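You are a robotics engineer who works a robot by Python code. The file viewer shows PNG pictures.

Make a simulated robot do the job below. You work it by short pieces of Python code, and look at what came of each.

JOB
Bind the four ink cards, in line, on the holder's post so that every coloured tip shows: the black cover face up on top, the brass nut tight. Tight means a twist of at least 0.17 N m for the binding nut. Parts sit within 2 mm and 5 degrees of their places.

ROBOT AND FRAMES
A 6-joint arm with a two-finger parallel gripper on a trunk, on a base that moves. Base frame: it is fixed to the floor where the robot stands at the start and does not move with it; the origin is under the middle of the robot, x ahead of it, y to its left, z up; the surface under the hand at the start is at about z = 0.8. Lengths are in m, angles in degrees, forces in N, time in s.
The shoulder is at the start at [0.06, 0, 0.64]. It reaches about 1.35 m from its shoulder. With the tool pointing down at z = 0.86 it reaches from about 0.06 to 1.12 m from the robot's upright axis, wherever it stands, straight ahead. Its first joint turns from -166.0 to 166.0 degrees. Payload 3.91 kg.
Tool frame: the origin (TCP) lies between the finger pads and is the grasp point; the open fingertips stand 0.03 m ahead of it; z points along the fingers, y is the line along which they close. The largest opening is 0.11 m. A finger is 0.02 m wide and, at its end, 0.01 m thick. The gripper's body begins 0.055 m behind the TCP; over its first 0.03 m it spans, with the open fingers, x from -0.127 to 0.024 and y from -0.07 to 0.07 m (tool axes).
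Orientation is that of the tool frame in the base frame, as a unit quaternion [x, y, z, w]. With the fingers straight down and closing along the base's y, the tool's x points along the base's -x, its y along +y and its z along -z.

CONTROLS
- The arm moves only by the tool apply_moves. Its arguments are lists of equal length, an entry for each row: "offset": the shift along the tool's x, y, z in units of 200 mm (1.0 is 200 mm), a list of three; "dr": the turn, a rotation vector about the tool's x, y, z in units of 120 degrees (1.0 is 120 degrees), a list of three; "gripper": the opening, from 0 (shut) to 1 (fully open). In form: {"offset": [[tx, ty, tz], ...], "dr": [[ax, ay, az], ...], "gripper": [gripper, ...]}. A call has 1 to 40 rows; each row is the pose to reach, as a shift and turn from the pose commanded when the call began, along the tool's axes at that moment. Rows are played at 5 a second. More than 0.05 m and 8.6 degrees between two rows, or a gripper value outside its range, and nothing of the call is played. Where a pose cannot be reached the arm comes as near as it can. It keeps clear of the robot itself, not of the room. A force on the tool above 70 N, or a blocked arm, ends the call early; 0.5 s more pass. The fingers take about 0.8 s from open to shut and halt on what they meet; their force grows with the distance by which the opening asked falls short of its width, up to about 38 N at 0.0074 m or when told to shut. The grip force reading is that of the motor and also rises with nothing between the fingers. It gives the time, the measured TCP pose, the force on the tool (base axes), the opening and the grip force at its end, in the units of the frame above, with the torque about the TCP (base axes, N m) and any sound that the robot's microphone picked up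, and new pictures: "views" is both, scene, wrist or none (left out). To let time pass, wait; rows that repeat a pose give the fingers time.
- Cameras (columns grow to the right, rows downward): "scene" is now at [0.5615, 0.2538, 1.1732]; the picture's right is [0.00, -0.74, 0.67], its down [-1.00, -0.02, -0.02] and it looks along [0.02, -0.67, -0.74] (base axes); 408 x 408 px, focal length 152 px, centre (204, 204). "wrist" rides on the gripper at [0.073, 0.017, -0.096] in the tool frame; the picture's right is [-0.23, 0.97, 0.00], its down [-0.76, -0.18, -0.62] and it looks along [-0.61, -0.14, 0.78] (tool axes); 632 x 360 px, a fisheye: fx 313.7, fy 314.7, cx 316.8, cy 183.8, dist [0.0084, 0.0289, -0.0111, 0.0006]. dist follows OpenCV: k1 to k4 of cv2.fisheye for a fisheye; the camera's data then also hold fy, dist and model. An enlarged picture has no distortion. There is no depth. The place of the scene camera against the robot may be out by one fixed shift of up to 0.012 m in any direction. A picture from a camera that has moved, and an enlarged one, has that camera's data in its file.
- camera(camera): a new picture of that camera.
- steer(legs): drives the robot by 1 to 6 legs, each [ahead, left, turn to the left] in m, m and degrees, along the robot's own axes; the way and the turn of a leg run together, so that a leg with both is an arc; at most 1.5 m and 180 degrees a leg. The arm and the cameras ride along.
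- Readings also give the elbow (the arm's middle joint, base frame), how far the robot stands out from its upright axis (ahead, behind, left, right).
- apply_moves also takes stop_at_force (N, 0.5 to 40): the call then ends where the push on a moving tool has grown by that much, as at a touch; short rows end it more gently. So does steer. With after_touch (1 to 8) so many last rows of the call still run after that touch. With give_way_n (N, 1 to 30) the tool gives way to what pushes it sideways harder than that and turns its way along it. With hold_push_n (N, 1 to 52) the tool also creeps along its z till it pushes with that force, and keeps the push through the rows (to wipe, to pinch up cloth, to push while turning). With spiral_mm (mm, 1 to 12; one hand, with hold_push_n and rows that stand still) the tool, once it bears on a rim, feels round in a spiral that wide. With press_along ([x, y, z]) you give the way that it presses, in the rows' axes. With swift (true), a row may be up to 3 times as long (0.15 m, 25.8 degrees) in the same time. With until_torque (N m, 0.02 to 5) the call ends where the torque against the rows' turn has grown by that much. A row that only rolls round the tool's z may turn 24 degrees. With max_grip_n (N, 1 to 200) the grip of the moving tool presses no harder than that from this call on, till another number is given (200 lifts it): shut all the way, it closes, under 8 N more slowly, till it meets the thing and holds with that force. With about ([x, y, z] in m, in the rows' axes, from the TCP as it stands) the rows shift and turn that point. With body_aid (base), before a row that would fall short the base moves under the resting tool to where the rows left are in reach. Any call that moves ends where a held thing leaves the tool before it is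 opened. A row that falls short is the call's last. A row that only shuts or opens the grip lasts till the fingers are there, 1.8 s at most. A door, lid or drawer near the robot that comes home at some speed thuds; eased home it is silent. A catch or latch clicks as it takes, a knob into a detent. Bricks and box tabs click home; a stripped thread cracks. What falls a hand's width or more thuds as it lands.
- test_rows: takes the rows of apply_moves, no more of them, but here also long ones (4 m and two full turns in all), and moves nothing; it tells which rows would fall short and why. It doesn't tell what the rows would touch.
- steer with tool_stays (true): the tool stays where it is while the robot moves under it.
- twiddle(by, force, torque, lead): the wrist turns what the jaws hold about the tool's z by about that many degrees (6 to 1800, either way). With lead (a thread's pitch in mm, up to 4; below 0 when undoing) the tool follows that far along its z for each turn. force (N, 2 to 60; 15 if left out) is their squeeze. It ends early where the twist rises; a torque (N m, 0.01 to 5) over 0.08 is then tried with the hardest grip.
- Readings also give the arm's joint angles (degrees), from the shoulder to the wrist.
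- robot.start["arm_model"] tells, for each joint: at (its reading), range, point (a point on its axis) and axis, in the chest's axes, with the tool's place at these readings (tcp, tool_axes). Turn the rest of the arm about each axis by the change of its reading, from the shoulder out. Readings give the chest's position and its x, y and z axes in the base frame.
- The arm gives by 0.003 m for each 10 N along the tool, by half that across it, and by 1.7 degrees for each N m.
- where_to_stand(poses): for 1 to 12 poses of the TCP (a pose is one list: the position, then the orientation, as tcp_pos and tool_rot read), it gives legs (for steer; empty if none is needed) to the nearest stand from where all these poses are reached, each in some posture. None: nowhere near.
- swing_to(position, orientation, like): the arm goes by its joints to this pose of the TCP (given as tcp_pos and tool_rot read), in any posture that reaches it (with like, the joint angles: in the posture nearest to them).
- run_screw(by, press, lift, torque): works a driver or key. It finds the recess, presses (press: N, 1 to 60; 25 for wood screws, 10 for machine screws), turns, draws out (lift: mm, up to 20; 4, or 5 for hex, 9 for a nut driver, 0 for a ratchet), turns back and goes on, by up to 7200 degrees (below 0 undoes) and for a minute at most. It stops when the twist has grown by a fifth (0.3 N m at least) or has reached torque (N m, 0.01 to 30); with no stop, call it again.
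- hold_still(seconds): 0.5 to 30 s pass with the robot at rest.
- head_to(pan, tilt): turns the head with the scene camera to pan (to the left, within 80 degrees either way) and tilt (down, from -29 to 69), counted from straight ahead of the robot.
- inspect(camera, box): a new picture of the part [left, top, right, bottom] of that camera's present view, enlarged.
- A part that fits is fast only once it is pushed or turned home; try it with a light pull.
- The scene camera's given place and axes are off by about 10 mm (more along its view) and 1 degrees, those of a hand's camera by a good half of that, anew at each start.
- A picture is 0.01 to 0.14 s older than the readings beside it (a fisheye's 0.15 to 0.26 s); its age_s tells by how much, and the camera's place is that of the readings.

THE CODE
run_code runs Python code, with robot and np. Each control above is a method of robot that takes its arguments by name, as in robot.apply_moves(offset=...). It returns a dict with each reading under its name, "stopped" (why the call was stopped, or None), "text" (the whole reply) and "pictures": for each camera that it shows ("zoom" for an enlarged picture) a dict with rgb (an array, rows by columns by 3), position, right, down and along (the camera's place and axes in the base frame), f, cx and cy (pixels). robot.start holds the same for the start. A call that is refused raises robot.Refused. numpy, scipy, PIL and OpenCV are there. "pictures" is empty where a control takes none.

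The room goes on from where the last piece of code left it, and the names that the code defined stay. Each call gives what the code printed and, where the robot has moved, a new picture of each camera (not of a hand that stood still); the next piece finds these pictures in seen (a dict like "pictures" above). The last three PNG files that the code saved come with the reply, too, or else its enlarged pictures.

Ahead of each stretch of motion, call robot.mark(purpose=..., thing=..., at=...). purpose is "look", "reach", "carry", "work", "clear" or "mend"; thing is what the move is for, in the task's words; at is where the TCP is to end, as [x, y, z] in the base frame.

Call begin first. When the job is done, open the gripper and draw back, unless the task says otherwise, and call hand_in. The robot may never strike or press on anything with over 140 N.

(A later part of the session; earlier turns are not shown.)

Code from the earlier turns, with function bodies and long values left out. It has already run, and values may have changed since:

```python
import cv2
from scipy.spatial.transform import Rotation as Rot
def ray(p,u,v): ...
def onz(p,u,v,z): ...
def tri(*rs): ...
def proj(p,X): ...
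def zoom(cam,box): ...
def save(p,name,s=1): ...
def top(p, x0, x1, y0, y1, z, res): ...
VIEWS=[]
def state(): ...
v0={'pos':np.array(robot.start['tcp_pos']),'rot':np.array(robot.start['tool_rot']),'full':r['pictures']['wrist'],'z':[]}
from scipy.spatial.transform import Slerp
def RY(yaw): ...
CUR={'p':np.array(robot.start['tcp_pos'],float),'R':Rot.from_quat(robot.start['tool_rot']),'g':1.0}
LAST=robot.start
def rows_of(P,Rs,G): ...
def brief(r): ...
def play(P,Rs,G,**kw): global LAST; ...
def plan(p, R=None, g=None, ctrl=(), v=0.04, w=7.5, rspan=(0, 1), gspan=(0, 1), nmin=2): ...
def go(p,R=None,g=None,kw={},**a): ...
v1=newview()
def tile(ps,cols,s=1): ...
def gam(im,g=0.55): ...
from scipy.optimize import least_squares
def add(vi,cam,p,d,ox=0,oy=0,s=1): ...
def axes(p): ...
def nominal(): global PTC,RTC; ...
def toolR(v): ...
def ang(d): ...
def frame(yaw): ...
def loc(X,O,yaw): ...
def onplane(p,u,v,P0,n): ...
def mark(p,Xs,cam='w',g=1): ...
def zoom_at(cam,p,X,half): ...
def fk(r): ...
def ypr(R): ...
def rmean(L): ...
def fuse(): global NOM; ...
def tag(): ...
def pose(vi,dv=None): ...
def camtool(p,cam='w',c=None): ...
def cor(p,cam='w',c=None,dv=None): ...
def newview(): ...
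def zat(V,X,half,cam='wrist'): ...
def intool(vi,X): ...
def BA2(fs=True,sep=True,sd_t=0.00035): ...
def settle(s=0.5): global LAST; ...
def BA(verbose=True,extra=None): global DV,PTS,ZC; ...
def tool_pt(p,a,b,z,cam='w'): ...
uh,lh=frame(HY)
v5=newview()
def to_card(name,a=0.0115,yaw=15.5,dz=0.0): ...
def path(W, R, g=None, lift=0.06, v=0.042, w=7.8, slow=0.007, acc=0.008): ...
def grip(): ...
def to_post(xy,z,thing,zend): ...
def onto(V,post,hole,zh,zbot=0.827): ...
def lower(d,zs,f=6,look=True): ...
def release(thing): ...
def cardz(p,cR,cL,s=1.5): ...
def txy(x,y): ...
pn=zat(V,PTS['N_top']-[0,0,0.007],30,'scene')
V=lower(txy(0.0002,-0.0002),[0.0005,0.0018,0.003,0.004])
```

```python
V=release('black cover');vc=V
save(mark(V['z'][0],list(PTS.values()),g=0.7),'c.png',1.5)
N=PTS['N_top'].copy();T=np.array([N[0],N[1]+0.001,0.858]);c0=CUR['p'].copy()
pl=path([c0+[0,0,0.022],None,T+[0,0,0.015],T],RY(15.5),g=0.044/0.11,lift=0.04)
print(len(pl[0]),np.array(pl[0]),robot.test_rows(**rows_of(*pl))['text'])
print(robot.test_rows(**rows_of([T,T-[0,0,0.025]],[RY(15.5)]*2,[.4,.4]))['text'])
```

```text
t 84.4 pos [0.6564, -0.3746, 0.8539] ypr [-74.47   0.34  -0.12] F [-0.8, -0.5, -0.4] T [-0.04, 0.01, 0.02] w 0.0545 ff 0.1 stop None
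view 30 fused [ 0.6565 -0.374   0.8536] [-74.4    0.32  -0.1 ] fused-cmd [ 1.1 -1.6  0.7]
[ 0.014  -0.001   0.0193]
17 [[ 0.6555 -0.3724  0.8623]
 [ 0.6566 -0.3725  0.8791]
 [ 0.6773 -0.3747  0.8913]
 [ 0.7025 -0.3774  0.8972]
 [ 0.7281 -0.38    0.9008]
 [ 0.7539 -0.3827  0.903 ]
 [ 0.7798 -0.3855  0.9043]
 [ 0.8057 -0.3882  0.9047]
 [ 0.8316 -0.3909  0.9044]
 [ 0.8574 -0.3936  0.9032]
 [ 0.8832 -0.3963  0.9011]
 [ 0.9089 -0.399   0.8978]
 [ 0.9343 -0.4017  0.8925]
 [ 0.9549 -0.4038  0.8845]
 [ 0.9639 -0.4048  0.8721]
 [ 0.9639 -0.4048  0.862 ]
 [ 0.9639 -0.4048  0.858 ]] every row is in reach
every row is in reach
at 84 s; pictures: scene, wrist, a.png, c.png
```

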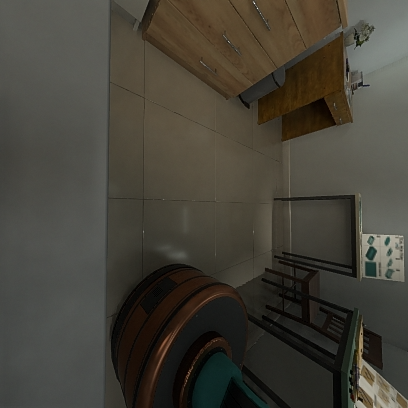

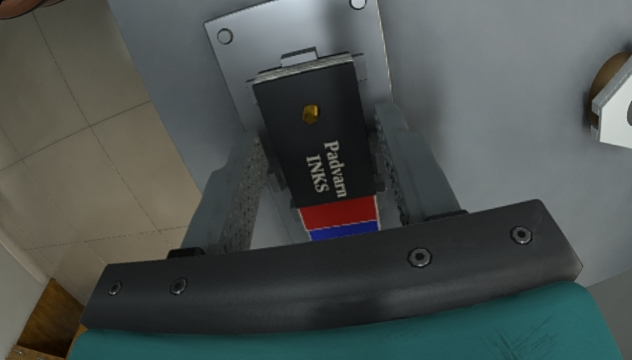

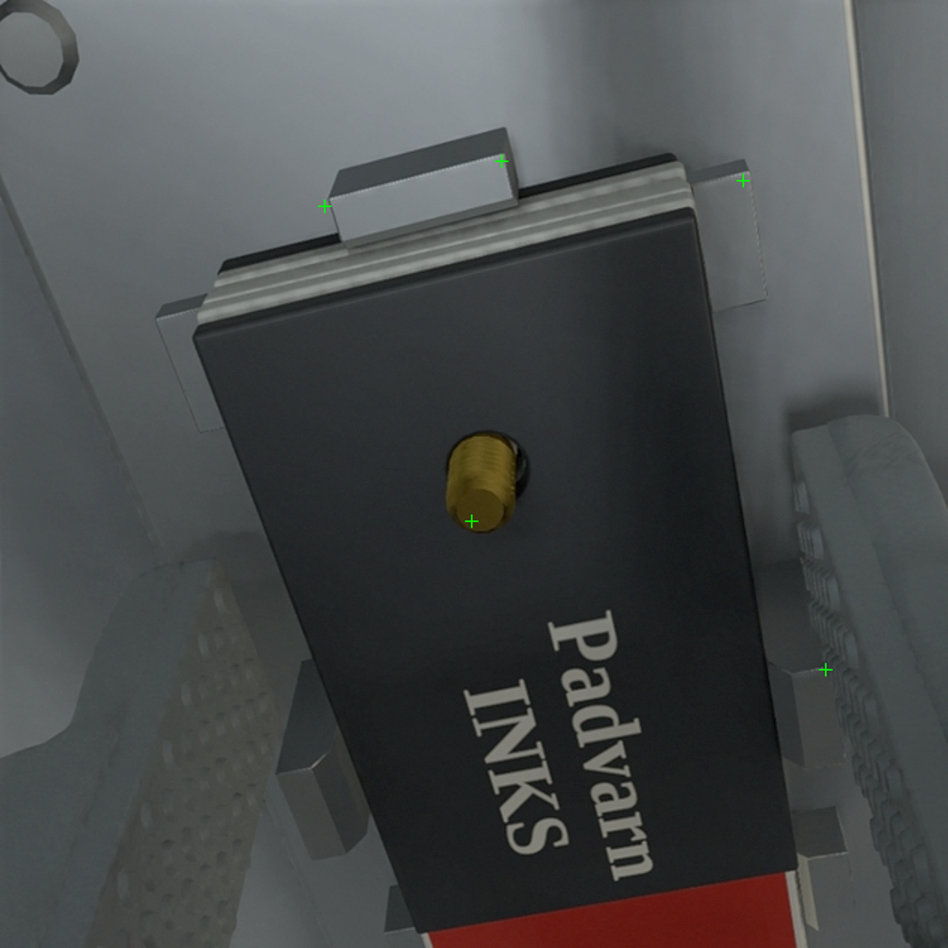

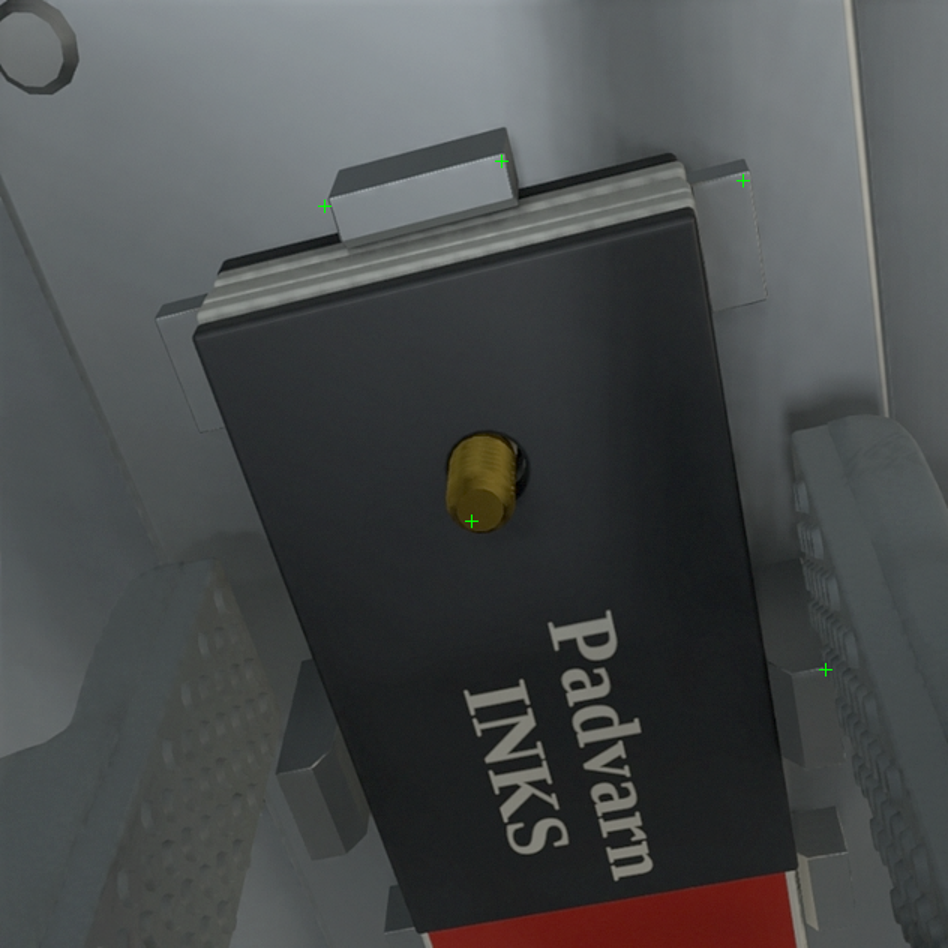

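```python
robot.mark(purpose='reach',thing='brass nut',at=[N[0],N[1],0.835])
r=play(*pl);settle();V=newview();vn=V;vi=V['full']['vi'];print(intool(vi,PTS['N_top']))
p=zat(V,PTS['N_top']-[0,0,0.005],70);save(mark(p,list(PTS.values()),g=0.7),'a.png',1.5)
```

```text
t 87.8 pos [0.9255, -0.4048, 0.895] ypr [ 5.16 -0.57 -0.14] F [-0.1, -0.3, 1.1] T [-0.01, -0.01, -0.02] w 0.0451 ff 0.0 stop stopped in row 15: the force on the tool passed its limit at 113 N (the readings are from after the stop); the commanded pose is now the measured one
t 88.3 pos [0.9258, -0.4047, 0.895] ypr [ 5.04 -0.23 -0.01] F [-1.3, 0.9, 0.1] T [-0.02, -0.27, 0.05] w 0.0451 ff 0.1 stop None
view 31 fused [ 0.9267 -0.4043  0.8947] [ 5.02 -0.3  -0.04] fused-cmd [ 1.2  0.5 -0.3]
[-0.0365 -0.0047  0.0809]
at 88 s; hardest force stop 113 N; pictures: scene, wrist, a.png
```

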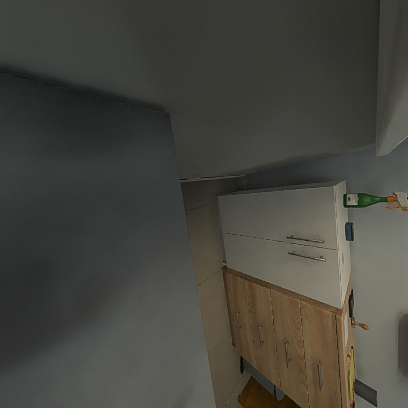

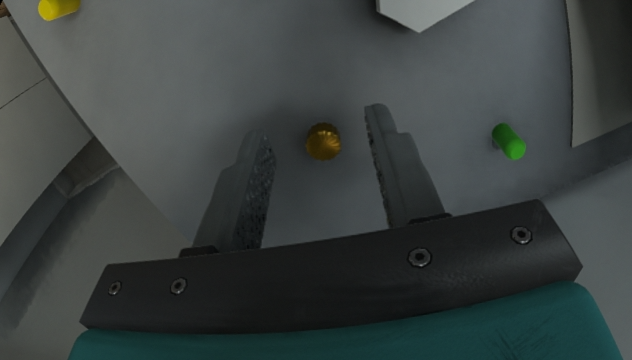

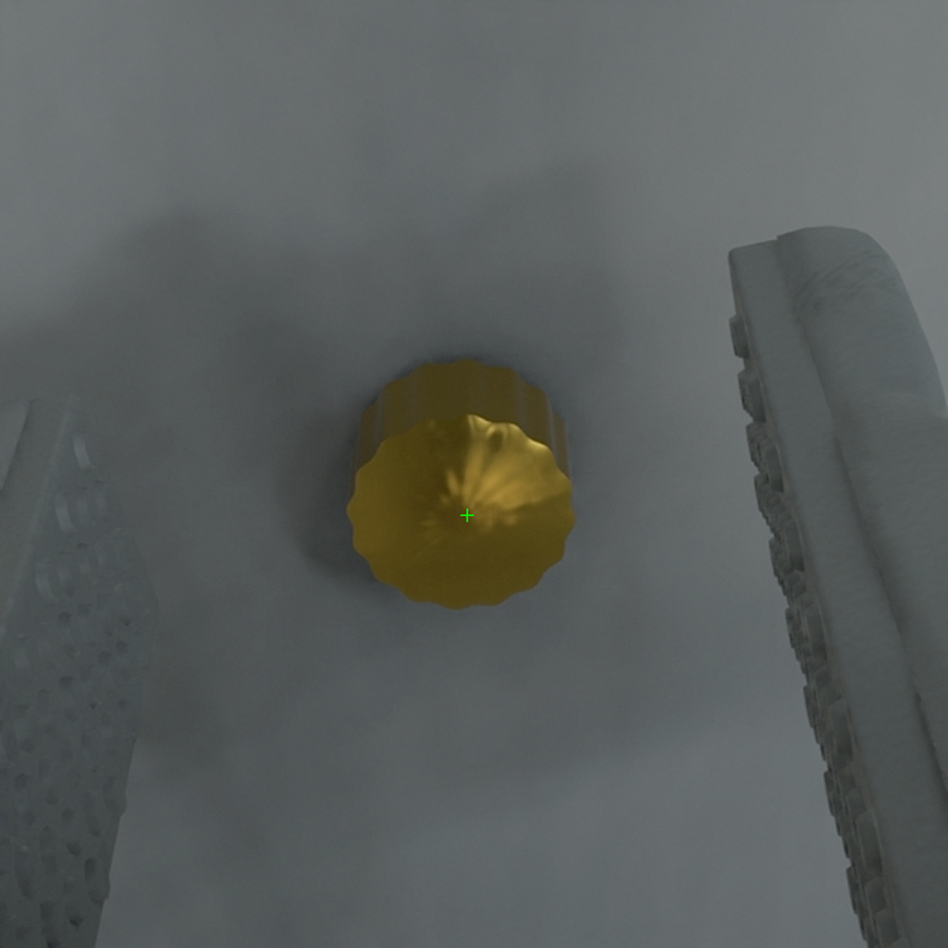

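```python
print(r['text']);print(LAST['text'])
u,l=frame(15.5);s=cor(V['scene'],'s');w=cor(V['full'])
for n,X in dict(tb1=onz(s,5,69,0.799),tb2=onz(s,168,113,0.799),fl1=onz(s,183,181,0),fl2=onz(s,243,175,0),tb3=onz(w,560,172,0.799),tb4=onz(w,620,145,0.799),green=onz(w,503,133,0.799),yellow=onz(w,72,6,0.799),signback=onz(w,573,146,0.799),nut=PTS['N_top'],lid=PTS['L_c'],post=PTS['H_tip']).items(): print(n,X,'u',round(X@u,4),'l',round(X@l,4))
P,R=pose(vi)
for c in ([-0.127,0.07,-0.07],[-0.127,-0.07,-0.07],[-0.127,0,-0.07]): X=P+R.apply(c);print(c,X@u)
print(s['position']@u)
save(gam(V['scene'],0.6),'a.png',2);save(gam(V['full'],0.6),'b.png',2)
```

```text
time: 87.8
tcp_pos: [0.9255, -0.4048, 0.895]
tool_rot: [-0.045, 0.999, -0.001, 0.005]
contact_force: [-0.1, -0.3, 1.1]
ft_torque: [-0.01, -0.01, -0.02]
gripper_width: 0.0451
finger_force: 0.0
joint angles: [25.1, 37.7, 0.0, 54.6, 0.3, 86.9, -30.2]
elbow: [0.4193, -0.1682, 1.0802]
joints allow a turn about the tool's z of: [200.0, -140.0]
robot x, y, heading: [-0.0012, -0.0006, 0.0]
stands out: [1.061, 0.304, 0.305, 0.48]
chest position: [0.0645, -0.0017, 0.6396]
chest axes: [[1.0, 0.0001, -0.0053], [-0.0001, 1.0, 0.0021], [0.0053, -0.0021, 1.0]]
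head pan, tilt: [-41.8, -1.3]
stops so far: 1, the hardest at 113 N
stopped in row 15: the force on the tool passed its limit at 113 N (the readings are from after the stop); the commanded pose is now the measured one
time: 88.3
tcp_pos: [0.9258, -0.4047, 0.895]
tool_rot: [-0.044, 0.999, 0.0, 0.002]
contact_force: [-1.3, 0.9, 0.1]
mean force: [-2.47, 0.0, 0.66]
ft_torque: [-0.02, -0.27, 0.05]
gripper_width: 0.0451
finger_force: 0.1
joint angles: [25.0, 37.8, 0.0, 54.3, 0.1, 87.2, -30.1]
elbow: [0.4217, -0.1668, 1.0802]
robot x, y, heading: [-0.0013, -0.0006, 0.0]
stands out: [1.061, 0.304, 0.305, 0.48]
chest position: [0.0644, -0.0017, 0.6396]
chest axes: [[1.0, 0.0, -0.0053], [0.0, 1.0, 0.0021], [0.0053, -0.0021, 1.0]]
head pan, tilt: [-41.8, -1.3]
stops so far: 1, the hardest at 113 N
tb1 [ 1.1188 -0.4234  0.799 ] u 0.965 l -0.707
tb2 [ 1.1469 -0.5292  0.799 ] u 0.9637 l -0.8164
fl1 [ 1.2987 -1.0695  0.    ] u 0.9657 l -1.3777
fl2 [ 1.5229 -1.8263  0.    ] u 0.9794 l -2.1669
tb3 [ 1.0246 -0.1909  0.799 ] u 0.9364 l -0.4577
tb4 [ 1.0005 -0.1158  0.799 ] u 0.9331 l -0.379
green [ 0.977  -0.2668  0.799 ] u 0.8702 l -0.5182
yellow [ 0.8278 -0.5613  0.799 ] u 0.6477 l -0.7621
signback [ 0.9962 -0.1856  0.799 ] u 0.9104 l -0.445
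nut [ 0.9639 -0.4058  0.814 ] u 0.8204 l -0.6486
lid [ 0.8555 -0.3348  0.8223] u 0.7349 l -0.5513
post [ 0.6518 -0.3608  0.8344] u 0.5317 l -0.5218
[-0.127, 0.07, -0.07] 0.9221851733840304
[-0.127, -0.07, -0.07] 0.8967098506577176
[-0.127, 0, -0.07] 0.909447512020874
0.8766620845883543
at 88 s; pictures: a.png, b.png
```

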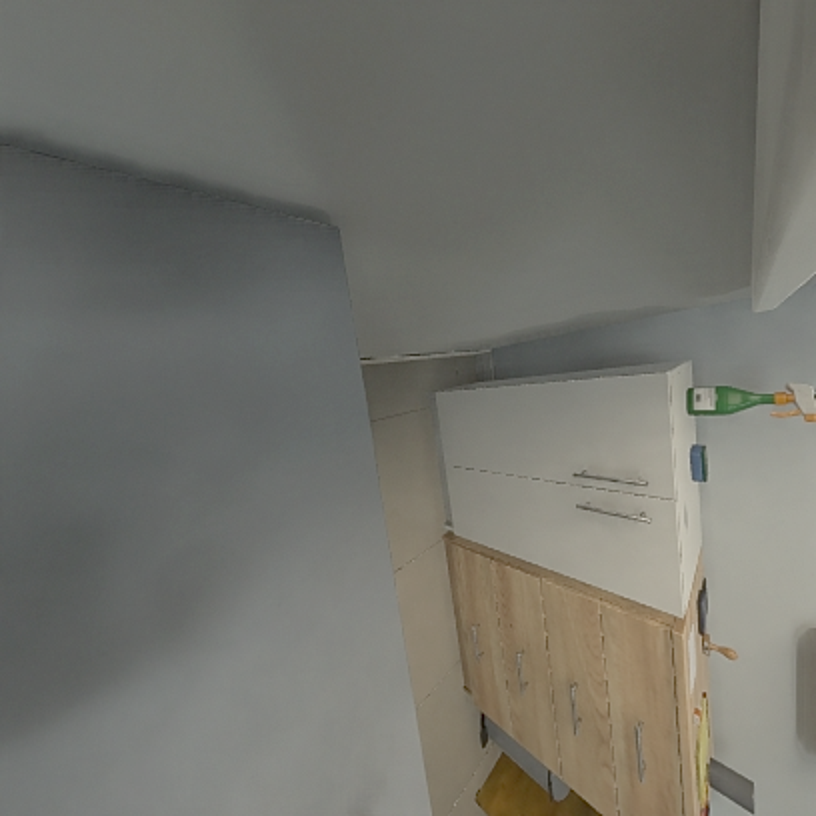

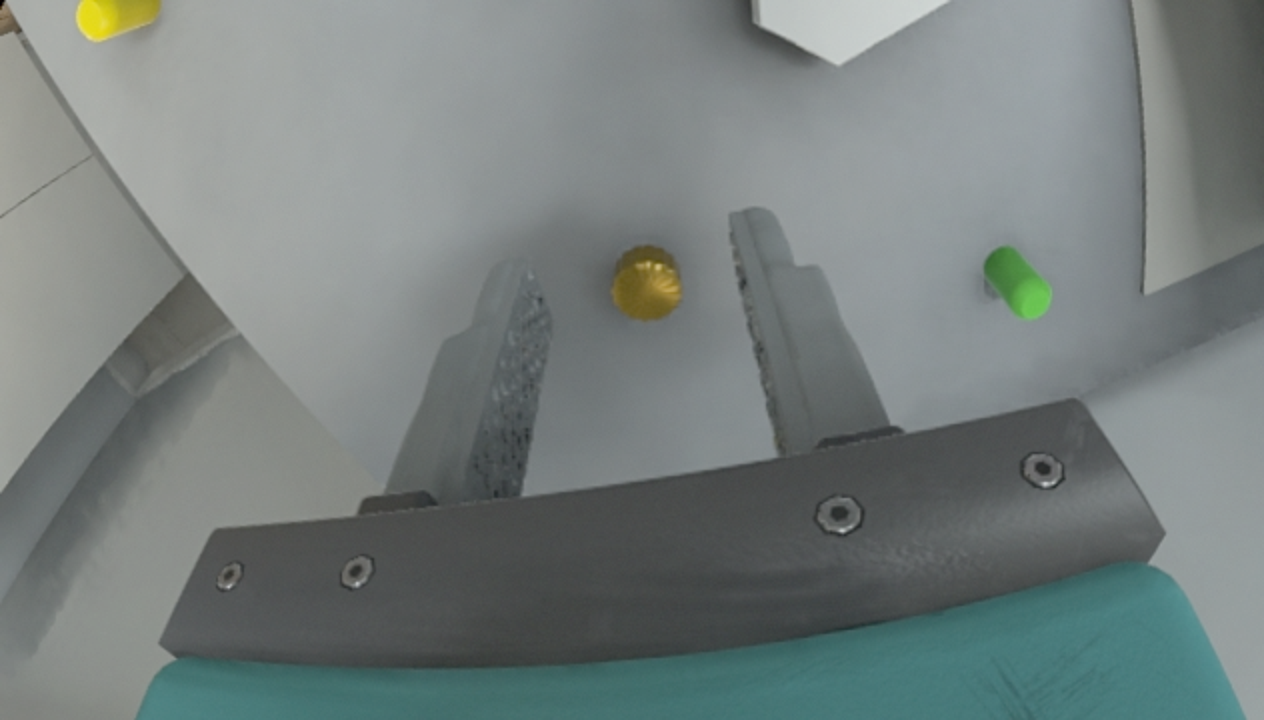

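```python
V['sz'].append(zoom('scene',[258,20,408,170]));tag();ps=V['sz'][-1];save(gam(ps,0.7),'a.png',2)
for a,b in [(757,5),(755,150),(752,285)]:
    X=onplane(s,a/2,b/2,0.965*u,u);print(X,X@l)
save(gam(v1['scene'],0.7),'b.png',2);save(gam(v0['scene'],0.7),'c.png',2)
```

```text
[ 1.1611 -0.5759  0.9481] -0.8652809929190264
[ 1.1885 -0.6747  0.9488] -0.9677487666949164
[ 1.3668 -1.3173  0.9514] -1.6346728746870827
at 88 s; pictures: a.png, b.png, c.png
```

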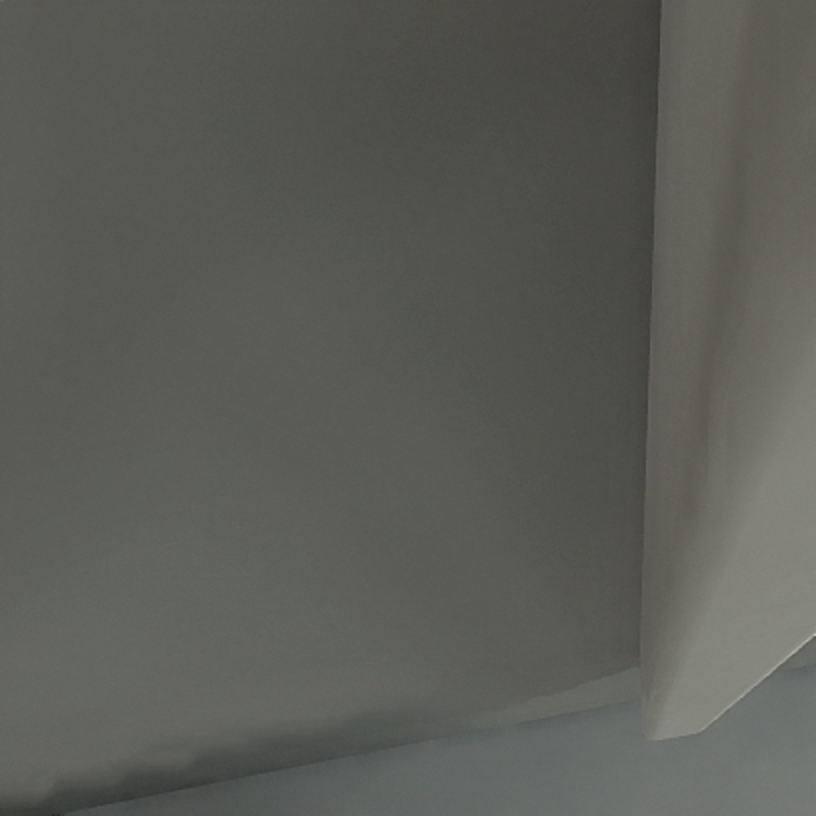

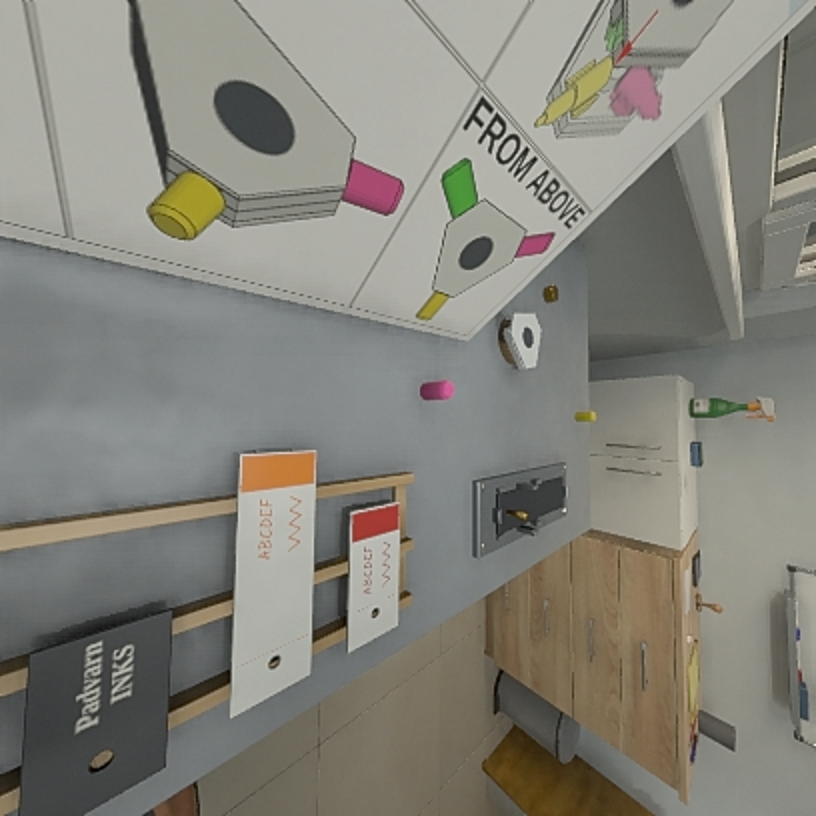

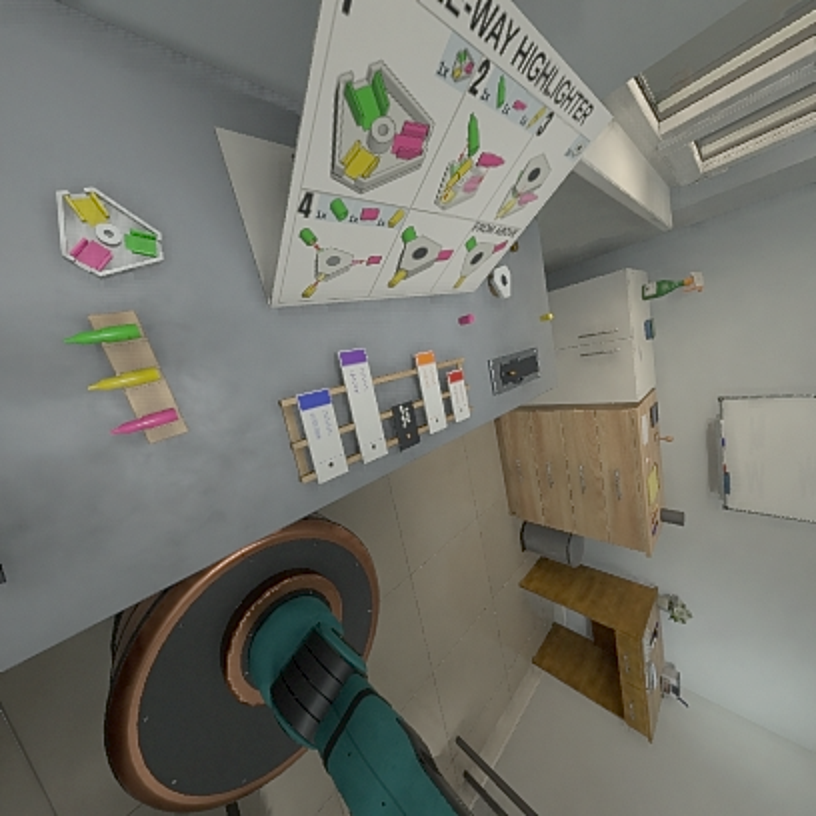

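```python
def flat(r_): o,d=r_;o=np.array([o@u,0,o[2]]);d=np.array([d@u,0,d[2]]);return o,d/np.linalg.norm(d)
r1=flat(ray(cor(ps,'s'),812/2,636/2));r2=flat(ray(cor(v1['scene'],'s'),722/2,102/2));r3=flat(ray(cor(v0['scene'],'s'),587/2,160/2))
print('front top edge',tri(r1,r2),tri(r1,r3),tri(r2,r3))
o,d=flat(ray(cor(v1['scene'],'s'),705/2,117/2));print('front bottom',o+d*(0.948-o[2])/d[2])
for i,U in enumerate(VIEWS):
    if 'stands out' in U['r']: so=U['r']['stands out'];print(i,ypr(U['R'])[0],round(so[0]-0.0013-U['P'][0],3),round(so[3]+0.0006+U['P'][1],3),round(so[2]-0.0006-U['P'][1],3)) if i in (0,2,5,11,13,20,31) else None
add(vi,'w',p,dict(N_top=(461.5,513)),s=1.5)
q=cor(p);c=onz(q,461.5/1.5,513/1.5,0.814);print(c,[np.linalg.norm(onz(q,a/1.5,b/1.5,0.814)-c).round(4) for a,b in [(347,511),(575,517),(457,609),(470,414)]])
X=onz(q,470/1.5,414/1.5,0.814);print(onplane(q,470/1.5,360/1.5,X,u)-X)
```

```text
front top edge (array([0.9212, 0.    , 0.9865]), [np.float64(1.3877787807814457e-17), np.float64(1.8388068845354155e-16)]) (array([0.9129, 0.    , 0.9785]), [np.float64(9.71445146547012e-17), np.float64(2.7755575615628914e-17)]) (array([0.8993, 0.    , 0.9874]), [np.float64(3.2959746043559335e-17), np.float64(1.942890293094024e-16)])
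front bottom [1.2529 0.     0.948 ]
0 -0.01 0.127 0.637 0.069
2 15.64 0.144 0.315 0.295
5 -74.48 0.062 0.147 0.68
11 15.41 0.145 0.18 0.43
13 -74.39 0.067 0.147 0.677
20 15.44 0.144 0.114 0.496
31 5.02 0.133 0.076 0.709
[ 0.9636 -0.4062  0.814 ] [np.float64(0.0119), np.float64(0.0118), np.float64(0.0121), np.float64(0.0116)]
[-0.      0.0001 -0.0114]
at 88 s; pictures: none, as the robot has not moved
```

```python
BOX=np.array([[-0.127,0.07,0],[-0.127,-0.085,0],[0.024,0.07,0],[0.024,-0.07,0],[0.1,0.045,0]])
def ext(P,R): return max((P+R.apply(BOX))@u)
c0=CUR['p'].copy();A1=c0-0.012*u+[0,0,-0.005]
pl=plan(A1,RY(-76),g=0.04/0.11,ctrl=[c0-0.045*u],rspan=(0.12,1),w=8.2)
print([round(ext(P,R),3) for P,R in zip(*pl[:2])],robot.test_rows(**rows_of(*pl))['text'])
```

```text
[np.float64(0.92), np.float64(0.918), np.float64(0.917), np.float64(0.918), np.float64(0.917), np.float64(0.913), np.float64(0.907), np.float64(0.897), np.float64(0.885), np.float64(0.877), np.float64(0.868), np.float64(0.859), np.float64(0.851), np.float64(0.844), np.float64(0.842)] every row is in reach
at 88 s; pictures: scene, wrist
```

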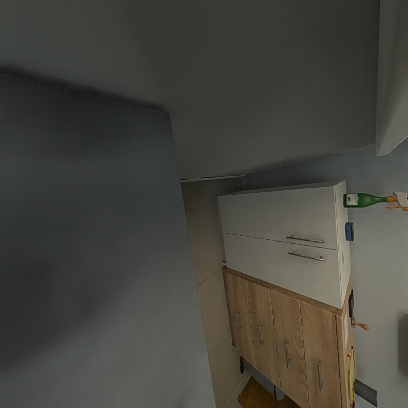

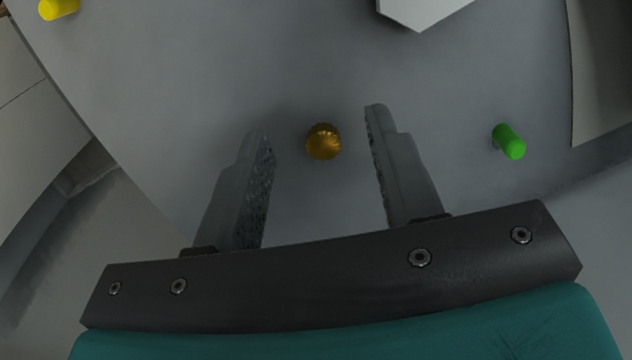

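```python
back=np.array([8,20,28,32,32,30,26,20,14,8,2,-2])/1000;yaws=[5,3,-4,-12,-20,-28,-36,-44,-52,-60,-68,-76]
P=[c0-b*u+[0,0,-0.008*i/11] for i,b in enumerate(back)];Rs=[RY(y) for y in yaws];G=list(np.linspace(0.045,0.04,12)/0.11)
print([float(round(ext(a,b),3)) for a,b in zip(P,Rs)])
robot.mark(purpose='mend',thing='brass nut',at=P[-1].tolist())
r=play(P,Rs,G);print(r['stands out'])
if not r['stopped']:
    V=newview();vi=V['full']['vi']
    CUR.update(p=pose(vi)[0].copy(),R=pose(vi)[1])
    N=np.array([0.9637,-0.4061,0.813]);T=np.array([N[0],N[1],0.853])
    robot.mark(purpose='reach',thing='brass nut',at=[N[0],N[1],0.835])
    r=go(T,RY(-76),ctrl=[T+[-0.005,0,0.022]],v=0.012,kw=dict(stop_at_force=5));print(r['stands out'])
    settle();V=newview();vi=V['full']['vi'];print(intool(vi,N))
    p=zat(V,N-[0,0,0.005],70);save(mark(p,[N],g=0.7),'a.png',1.5)
```

```text
[0.913, 0.903, 0.899, 0.897, 0.896, 0.894, 0.892, 0.888, 0.883, 0.875, 0.866, 0.856]
t 91.5 pos [0.9275, -0.4028, 0.8857] ypr [-76.35   0.22  -0.46] F [0.1, 0.3, 0.1] T [-0.03, 0.03, -0.01] w 0.0388 ff 0.0 stop None
[0.989, 0.304, 0.305, 0.548]
view 32 fused [ 0.9283 -0.4028  0.8871] [-76.32   0.22  -0.47] fused-cmd [0.9 1.5 0.1]
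t 94.0 pos [0.9637, -0.4074, 0.8527] ypr [-75.78  -0.14  -0.18] F [0.7, -0.1, 0.2] T [0.02, -0.01, 0.01] w 0.0388 ff 0.0 stop None
[1.024, 0.304, 0.305, 0.552]
t 94.5 pos [0.9637, -0.4076, 0.8524] ypr [-75.78  -0.14  -0.18] F [0.4, 0.4, 0.0] T [-0.02, -0.05, 0.02] w 0.0388 ff 0.1 stop None
view 33 fused [ 0.9633 -0.4073  0.853 ] [-75.79  -0.12  -0.11] fused-cmd [-0.4 -1.2 -0. ]
[0.0011 0.0008 0.04  ]
at 95 s; pictures: scene, wrist, a.png
```

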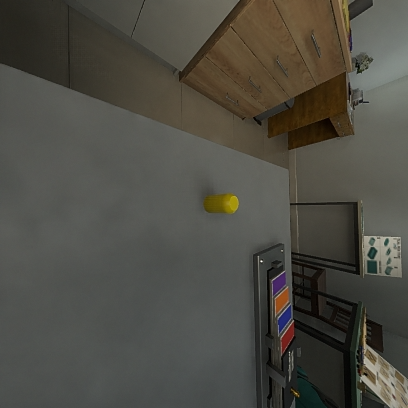

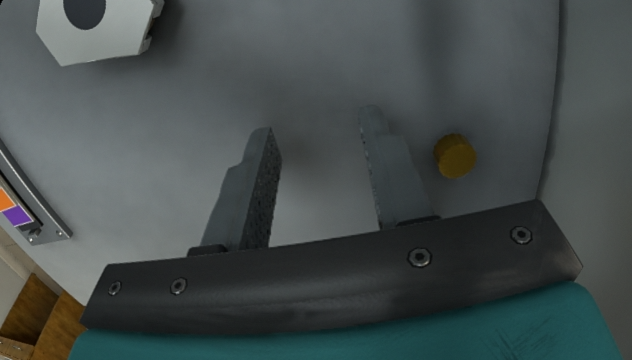

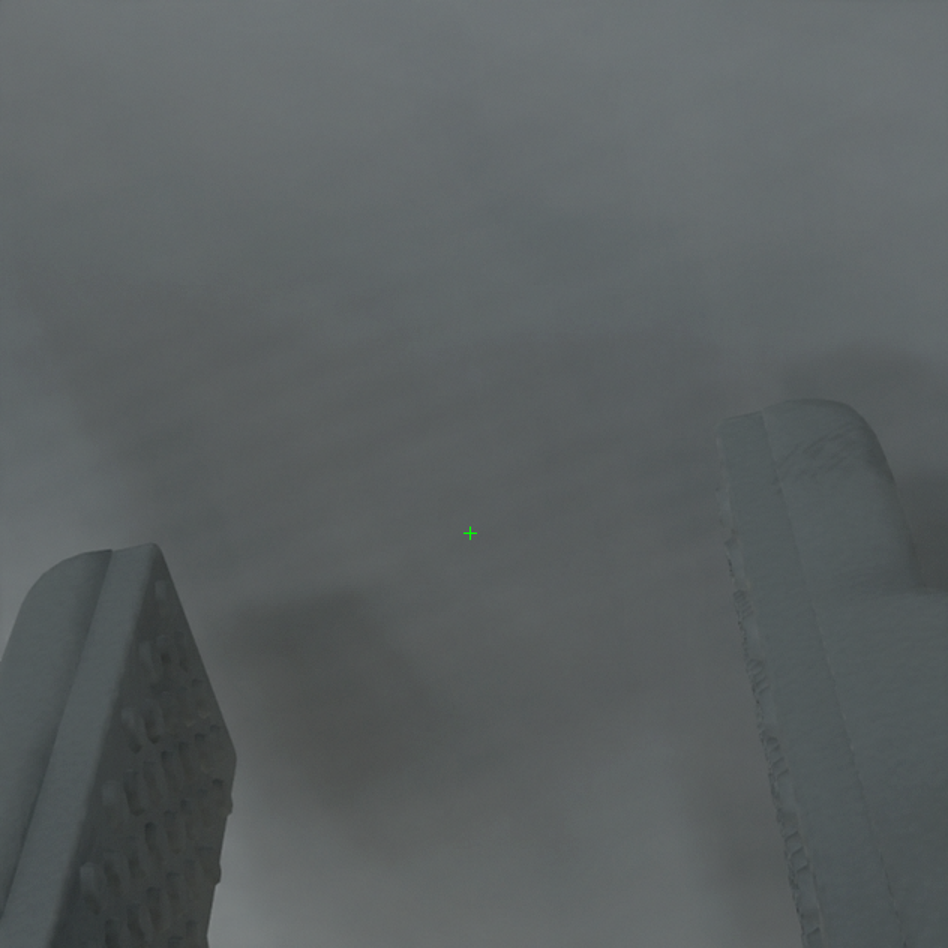

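```python
save(mark(VIEWS[32]['full'],[N,PTS['L_c']],g=0.7),'a.png',2)
w=cor(V['full']);N2=onz(w,458,161,0.813);print(N2,N2@u,N2@l,N2-N)
p=zat(V,N2-[0,0,0.005],50);save(mark(p,[N2],g=0.6),'b.png',1.5)
for a,b in [(559,10),(551,120),(540,190)]: X=onz(w,a,b,0.7995);print('table back',X@u,X@l)
ps=zat(V,PTS['H_tip']+0.05*uh+[0,0,-0.02],80,'scene');save(gam(ps,0.7),'c.png',2)
print(r['text'])
```

```text
[ 1.0419 -0.4253  0.813 ] 0.8903585309051344 -0.6882982897099694 [ 0.0782 -0.0192  0.    ]
table back 0.9609641033634604 -0.6130616554402358
table back 0.9620533931427642 -0.6818715663172444
table back 0.9649757925069231 -0.7413891135904239
time: 94.0
tcp_pos: [0.9637, -0.4074, 0.8527]
tool_rot: [0.614, 0.789, -0.002, 0.0]
contact_force: [0.7, -0.1, 0.2]
ft_torque: [0.02, -0.01, 0.01]
gripper_width: 0.0388
finger_force: 0.0
joint angles: [24.2, 42.6, 0.0, 50.1, -0.1, 86.9, 51.5]
elbow: [0.4568, -0.1776, 1.0452]
joints allow a turn about the tool's z of: [120.0, -220.0]
robot x, y, heading: [-0.0013, -0.0006, 0.0]
stands out: [1.024, 0.304, 0.305, 0.552]
chest position: [0.0647, -0.0018, 0.6395]
chest axes: [[1.0, 0.0, -0.0058], [0.0, 1.0, 0.0022], [0.0058, -0.0022, 1.0]]
head pan, tilt: [-41.8, -1.3]
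stops so far: 1, the hardest at 113 N
at 95 s; pictures: a.png, b.png, c.png
```

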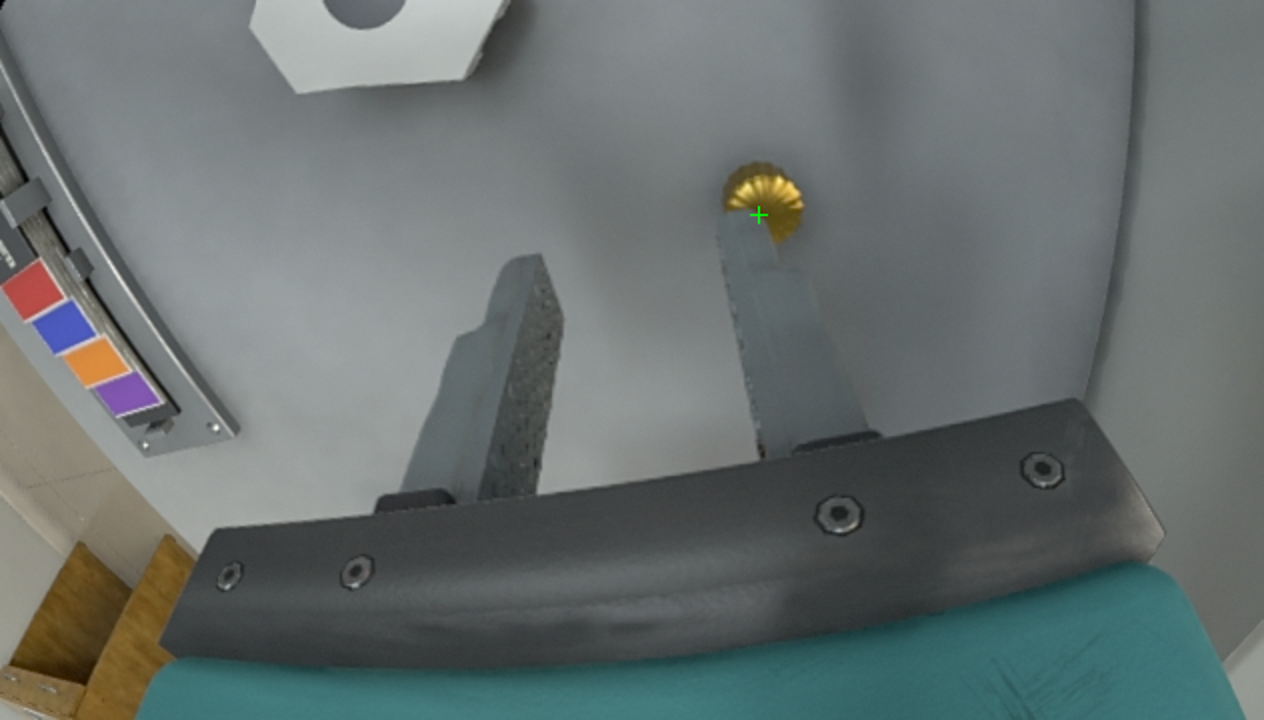

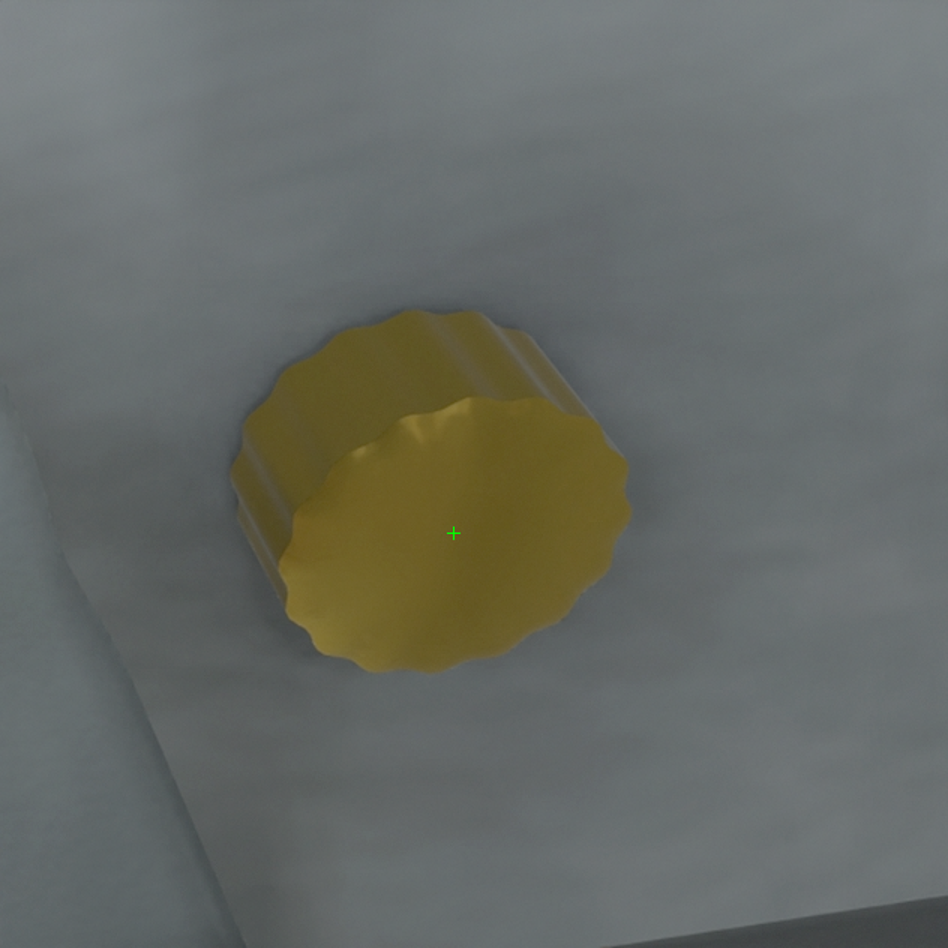

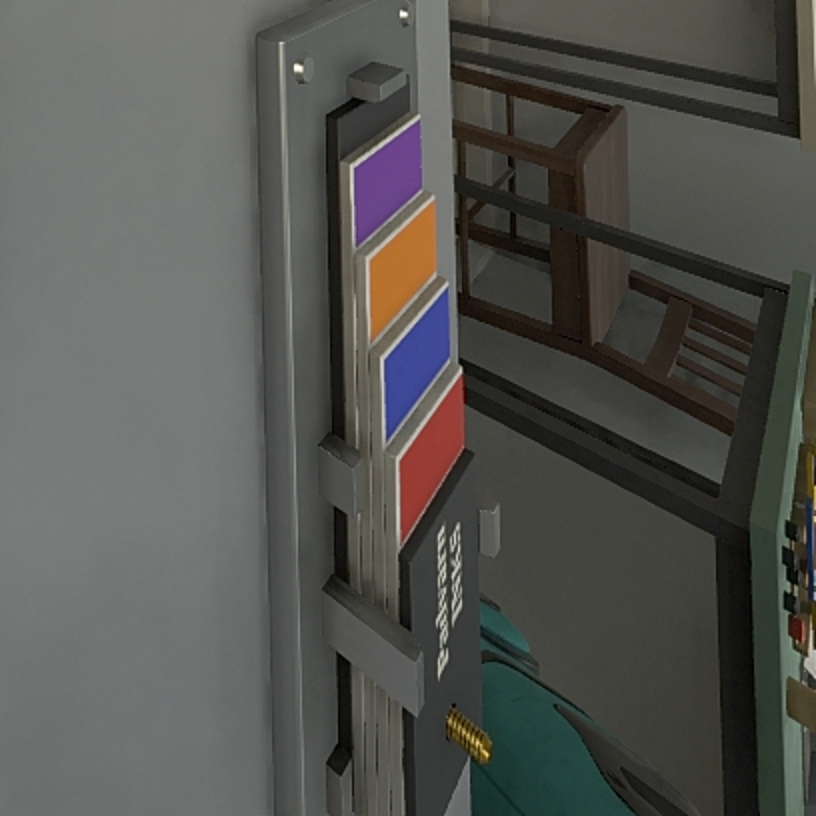

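```python
p31=VIEWS[31]['z'][0];p33=p
print('old top',tri(ray(cor(p31),461.5/1.5,513/1.5),ray(cor(v5['z'][4]),955-632,355),ray(cor(pn,'s'),467/2,365/2)))
def outline(p,thr=35):
    im=p['rgb'].astype(int);m=((im[...,0]-im[...,2])*255/(im.sum(2)/3+8)>thr*2).astype(np.uint8)
    m=cv2.morphologyEx(m,cv2.MORPH_CLOSE,np.ones((7,7)));c=max(cv2.findContours(m,cv2.RETR_EXTERNAL,cv2.CHAIN_APPROX_NONE)[0],key=cv2.contourArea);return c[:,0].astype(float)
TH=np.linspace(0,2*np.pi,72,endpoint=False);DIRS=np.stack([np.cos(TH),np.sin(TH)],1)
def fitnut(q,c,x0,fix):
    sup=(c@DIRS.T).max(0)+0.5;x0=np.array(x0,float);free=[i for i in range(5) if i not in fix]
    def f(y):
        x=x0.copy();x[free]=y;ring=np.c_[x[0]+x[3]*DIRS[:,0],x[1]+x[3]*DIRS[:,1],np.full(72,x[2])]
        return (proj(q,np.vstack([ring,ring-[0,0,x[4]]]))@DIRS.T).max(0)-sup
    s=least_squares(f,x0[free],x_scale=0.001,loss='soft_l1');x=x0.copy();x[free]=s.x;return x,s.fun.std().round(2)
np.set_printoptions(precision=5)
for z in (0.810,0.812,0.814):
    a=fitnut(cor(p31),outline(p31),[*N[:2],z,0.012,0.012],[2]);b=fitnut(cor(p33),outline(p33),[*N2[:2],z,0.012,0.012],[2]);print(a,b,b[0][:3]@u,b[0][:3]@l)
np.set_printoptions(precision=4)
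ct=camtool(V['full'])
for n,a,b in [('rail lo',538,199),('rail hi',582,266),('rail hi2',573,281),('teal',590,295),('teal',602,330),('teal',607,358),('rail lo -y',106,264),('teal -y',75,340),('teal -y',68,358)]:
    print(n,onplane(ct,a,b,np.array([0.022,0,0]),np.array([1.,0,0])))
for i,U in enumerate(VIEWS):
    if 'stands out' in U['r'] and ypr(U['R'])[0]<-70: print(i,U['w'],round(U['r']['stands out'][0]-0.0013-U['P'][0],4),end='; ')
```

```text
old top (array([ 0.9644, -0.4061,  0.8129]), [np.float64(0.00032520383696995725), np.float64(0.0003705002648013098), np.float64(7.748352043602386e-05)])
(array([ 0.96627, -0.40675,  0.81   ,  0.01214,  0.01224]), np.float64(0.68)) (array([ 1.04388, -0.42805,  0.81   ,  0.01213,  0.01242]), np.float64(0.7)) 0.8915194074620459 -0.6914456167924629
(array([ 0.96503, -0.4066 ,  0.812  ,  0.01201,  0.01211]), np.float64(0.68)) (array([ 1.04272, -0.42671,  0.812  ,  0.01196,  0.01224]), np.float64(0.7)) 0.8907687265450767 -0.6898444349174906
(array([ 0.9638 , -0.40645,  0.814  ,  0.01187,  0.01198]), np.float64(0.68)) (array([ 1.04157, -0.42537,  0.814  ,  0.01178,  0.01207]), np.float64(0.7)) 0.8900180456283932 -0.6882432530424711
rail lo [ 0.022   0.0557 -0.0536]
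rail hi [ 0.022   0.0559 -0.0727]
rail hi2 [ 0.022   0.0523 -0.075 ]
teal [ 0.022   0.0542 -0.0787]
teal [ 0.022   0.0531 -0.0855]
teal [ 0.022   0.0517 -0.0903]
rail lo -y [ 0.022  -0.0578 -0.0531]
teal -y [ 0.022  -0.0557 -0.0779]
teal -y [ 0.022  -0.0555 -0.083 ]
5 0.0436 0.0621; 6 0.0436 0.0646; 7 0.0436 0.0653; 8 0.0436 0.0659; 9 0.0436 0.0667; 10 0.0544 0.0661; 13 0.0436 0.0665; 14 0.0436 0.0664; 15 0.0534 0.0676; 17 0.0438 0.0646; 18 0.0438 0.0644; 19 0.0543 0.0657; 21 0.0435 0.0646; 22 0.0435 0.0647; 23 0.0435 0.0652; 24 0.0545 0.0665; 27 0.0432 0.0659; 28 0.0432 0.0668; 29 0.0432 0.0666; 30 0.0545 0.0662; 32 0.0388 0.0594; 33 0.0388 0.0594;
at 95 s; pictures: none, as the robot has not moved
```

```python
N2=np.array([1.0427,-0.4267,0.812])
RL=Rot.from_rotvec(-np.radians(1.5)*l)*RY(-74.5);print(RL.apply([0,0,-1])@u)
tip=0.8510*u+(N2@l)*l+[0,0,0.8185]
T=tip-RL.apply([0,0,0.03])+[0.0004,0.0012,0];c0=CUR['p'].copy();print(T)
fr=np.array([0.06,0.15,0.25,0.35,0.45,0.55,0.65,0.74,0.82,0.88,0.93,0.97,1.0]);sl=Slerp([0,1],Rot.concatenate([CUR['R'],RL]))
pl=([c0+(T-c0)*f for f in fr],[sl(min(1,f*1.6)) for f in fr],[min(1,CUR['g']+f*1.0) for f in fr])
print(robot.test_rows(**rows_of(*pl))['text'])
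robot.mark(purpose='reach',thing='brass nut',at=[T[0],T[1],0.835])
r=play(*pl,stop_at_force=3);settle();V=newview();vi=V['full']['vi'];print(intool(vi,N2),LAST['stands out'],LAST.get('mean force'))
p=zat(V,N2-[0,0,0.005],60);save(mark(p,[N2],g=0.6),'a.png',1.5)
x,e=fitnut(cor(p),outline(p),[*N2,0.012,0.012],[2]);print(x,e,intool(vi,x[:3]))
```

```text
-0.02617694830787316
[ 1.004  -0.4363  0.8485]
every row is in reach
t 97.6 pos [1.0044, -0.4363, 0.8468] ypr [-74.47   0.15   1.33] F [0.1, -0.7, 0.9] T [-0.02, 0.0, -0.01] w 0.11 ff 0.1 stop None
t 98.1 pos [1.0046, -0.4362, 0.8469] ypr [-74.47   0.15   1.33] F [0.2, 0.3, 0.3] T [0.01, 0.01, 0.02] w 0.11 ff 0.0 stop None
view 34 fused [ 1.0041 -0.4362  0.8472] [-74.47   0.18   1.23] fused-cmd [ 0.   0.1 -1.3]
[-0.0013  0.039   0.0361] [1.074, 0.304, 0.305, 0.584] [0.13, -0.15, -0.37]
[ 1.0431 -0.4262  0.812   0.0119  0.0125] 0.75 [-0.0009  0.0395  0.0361]
at 98 s; pictures: scene, wrist, a.png
```

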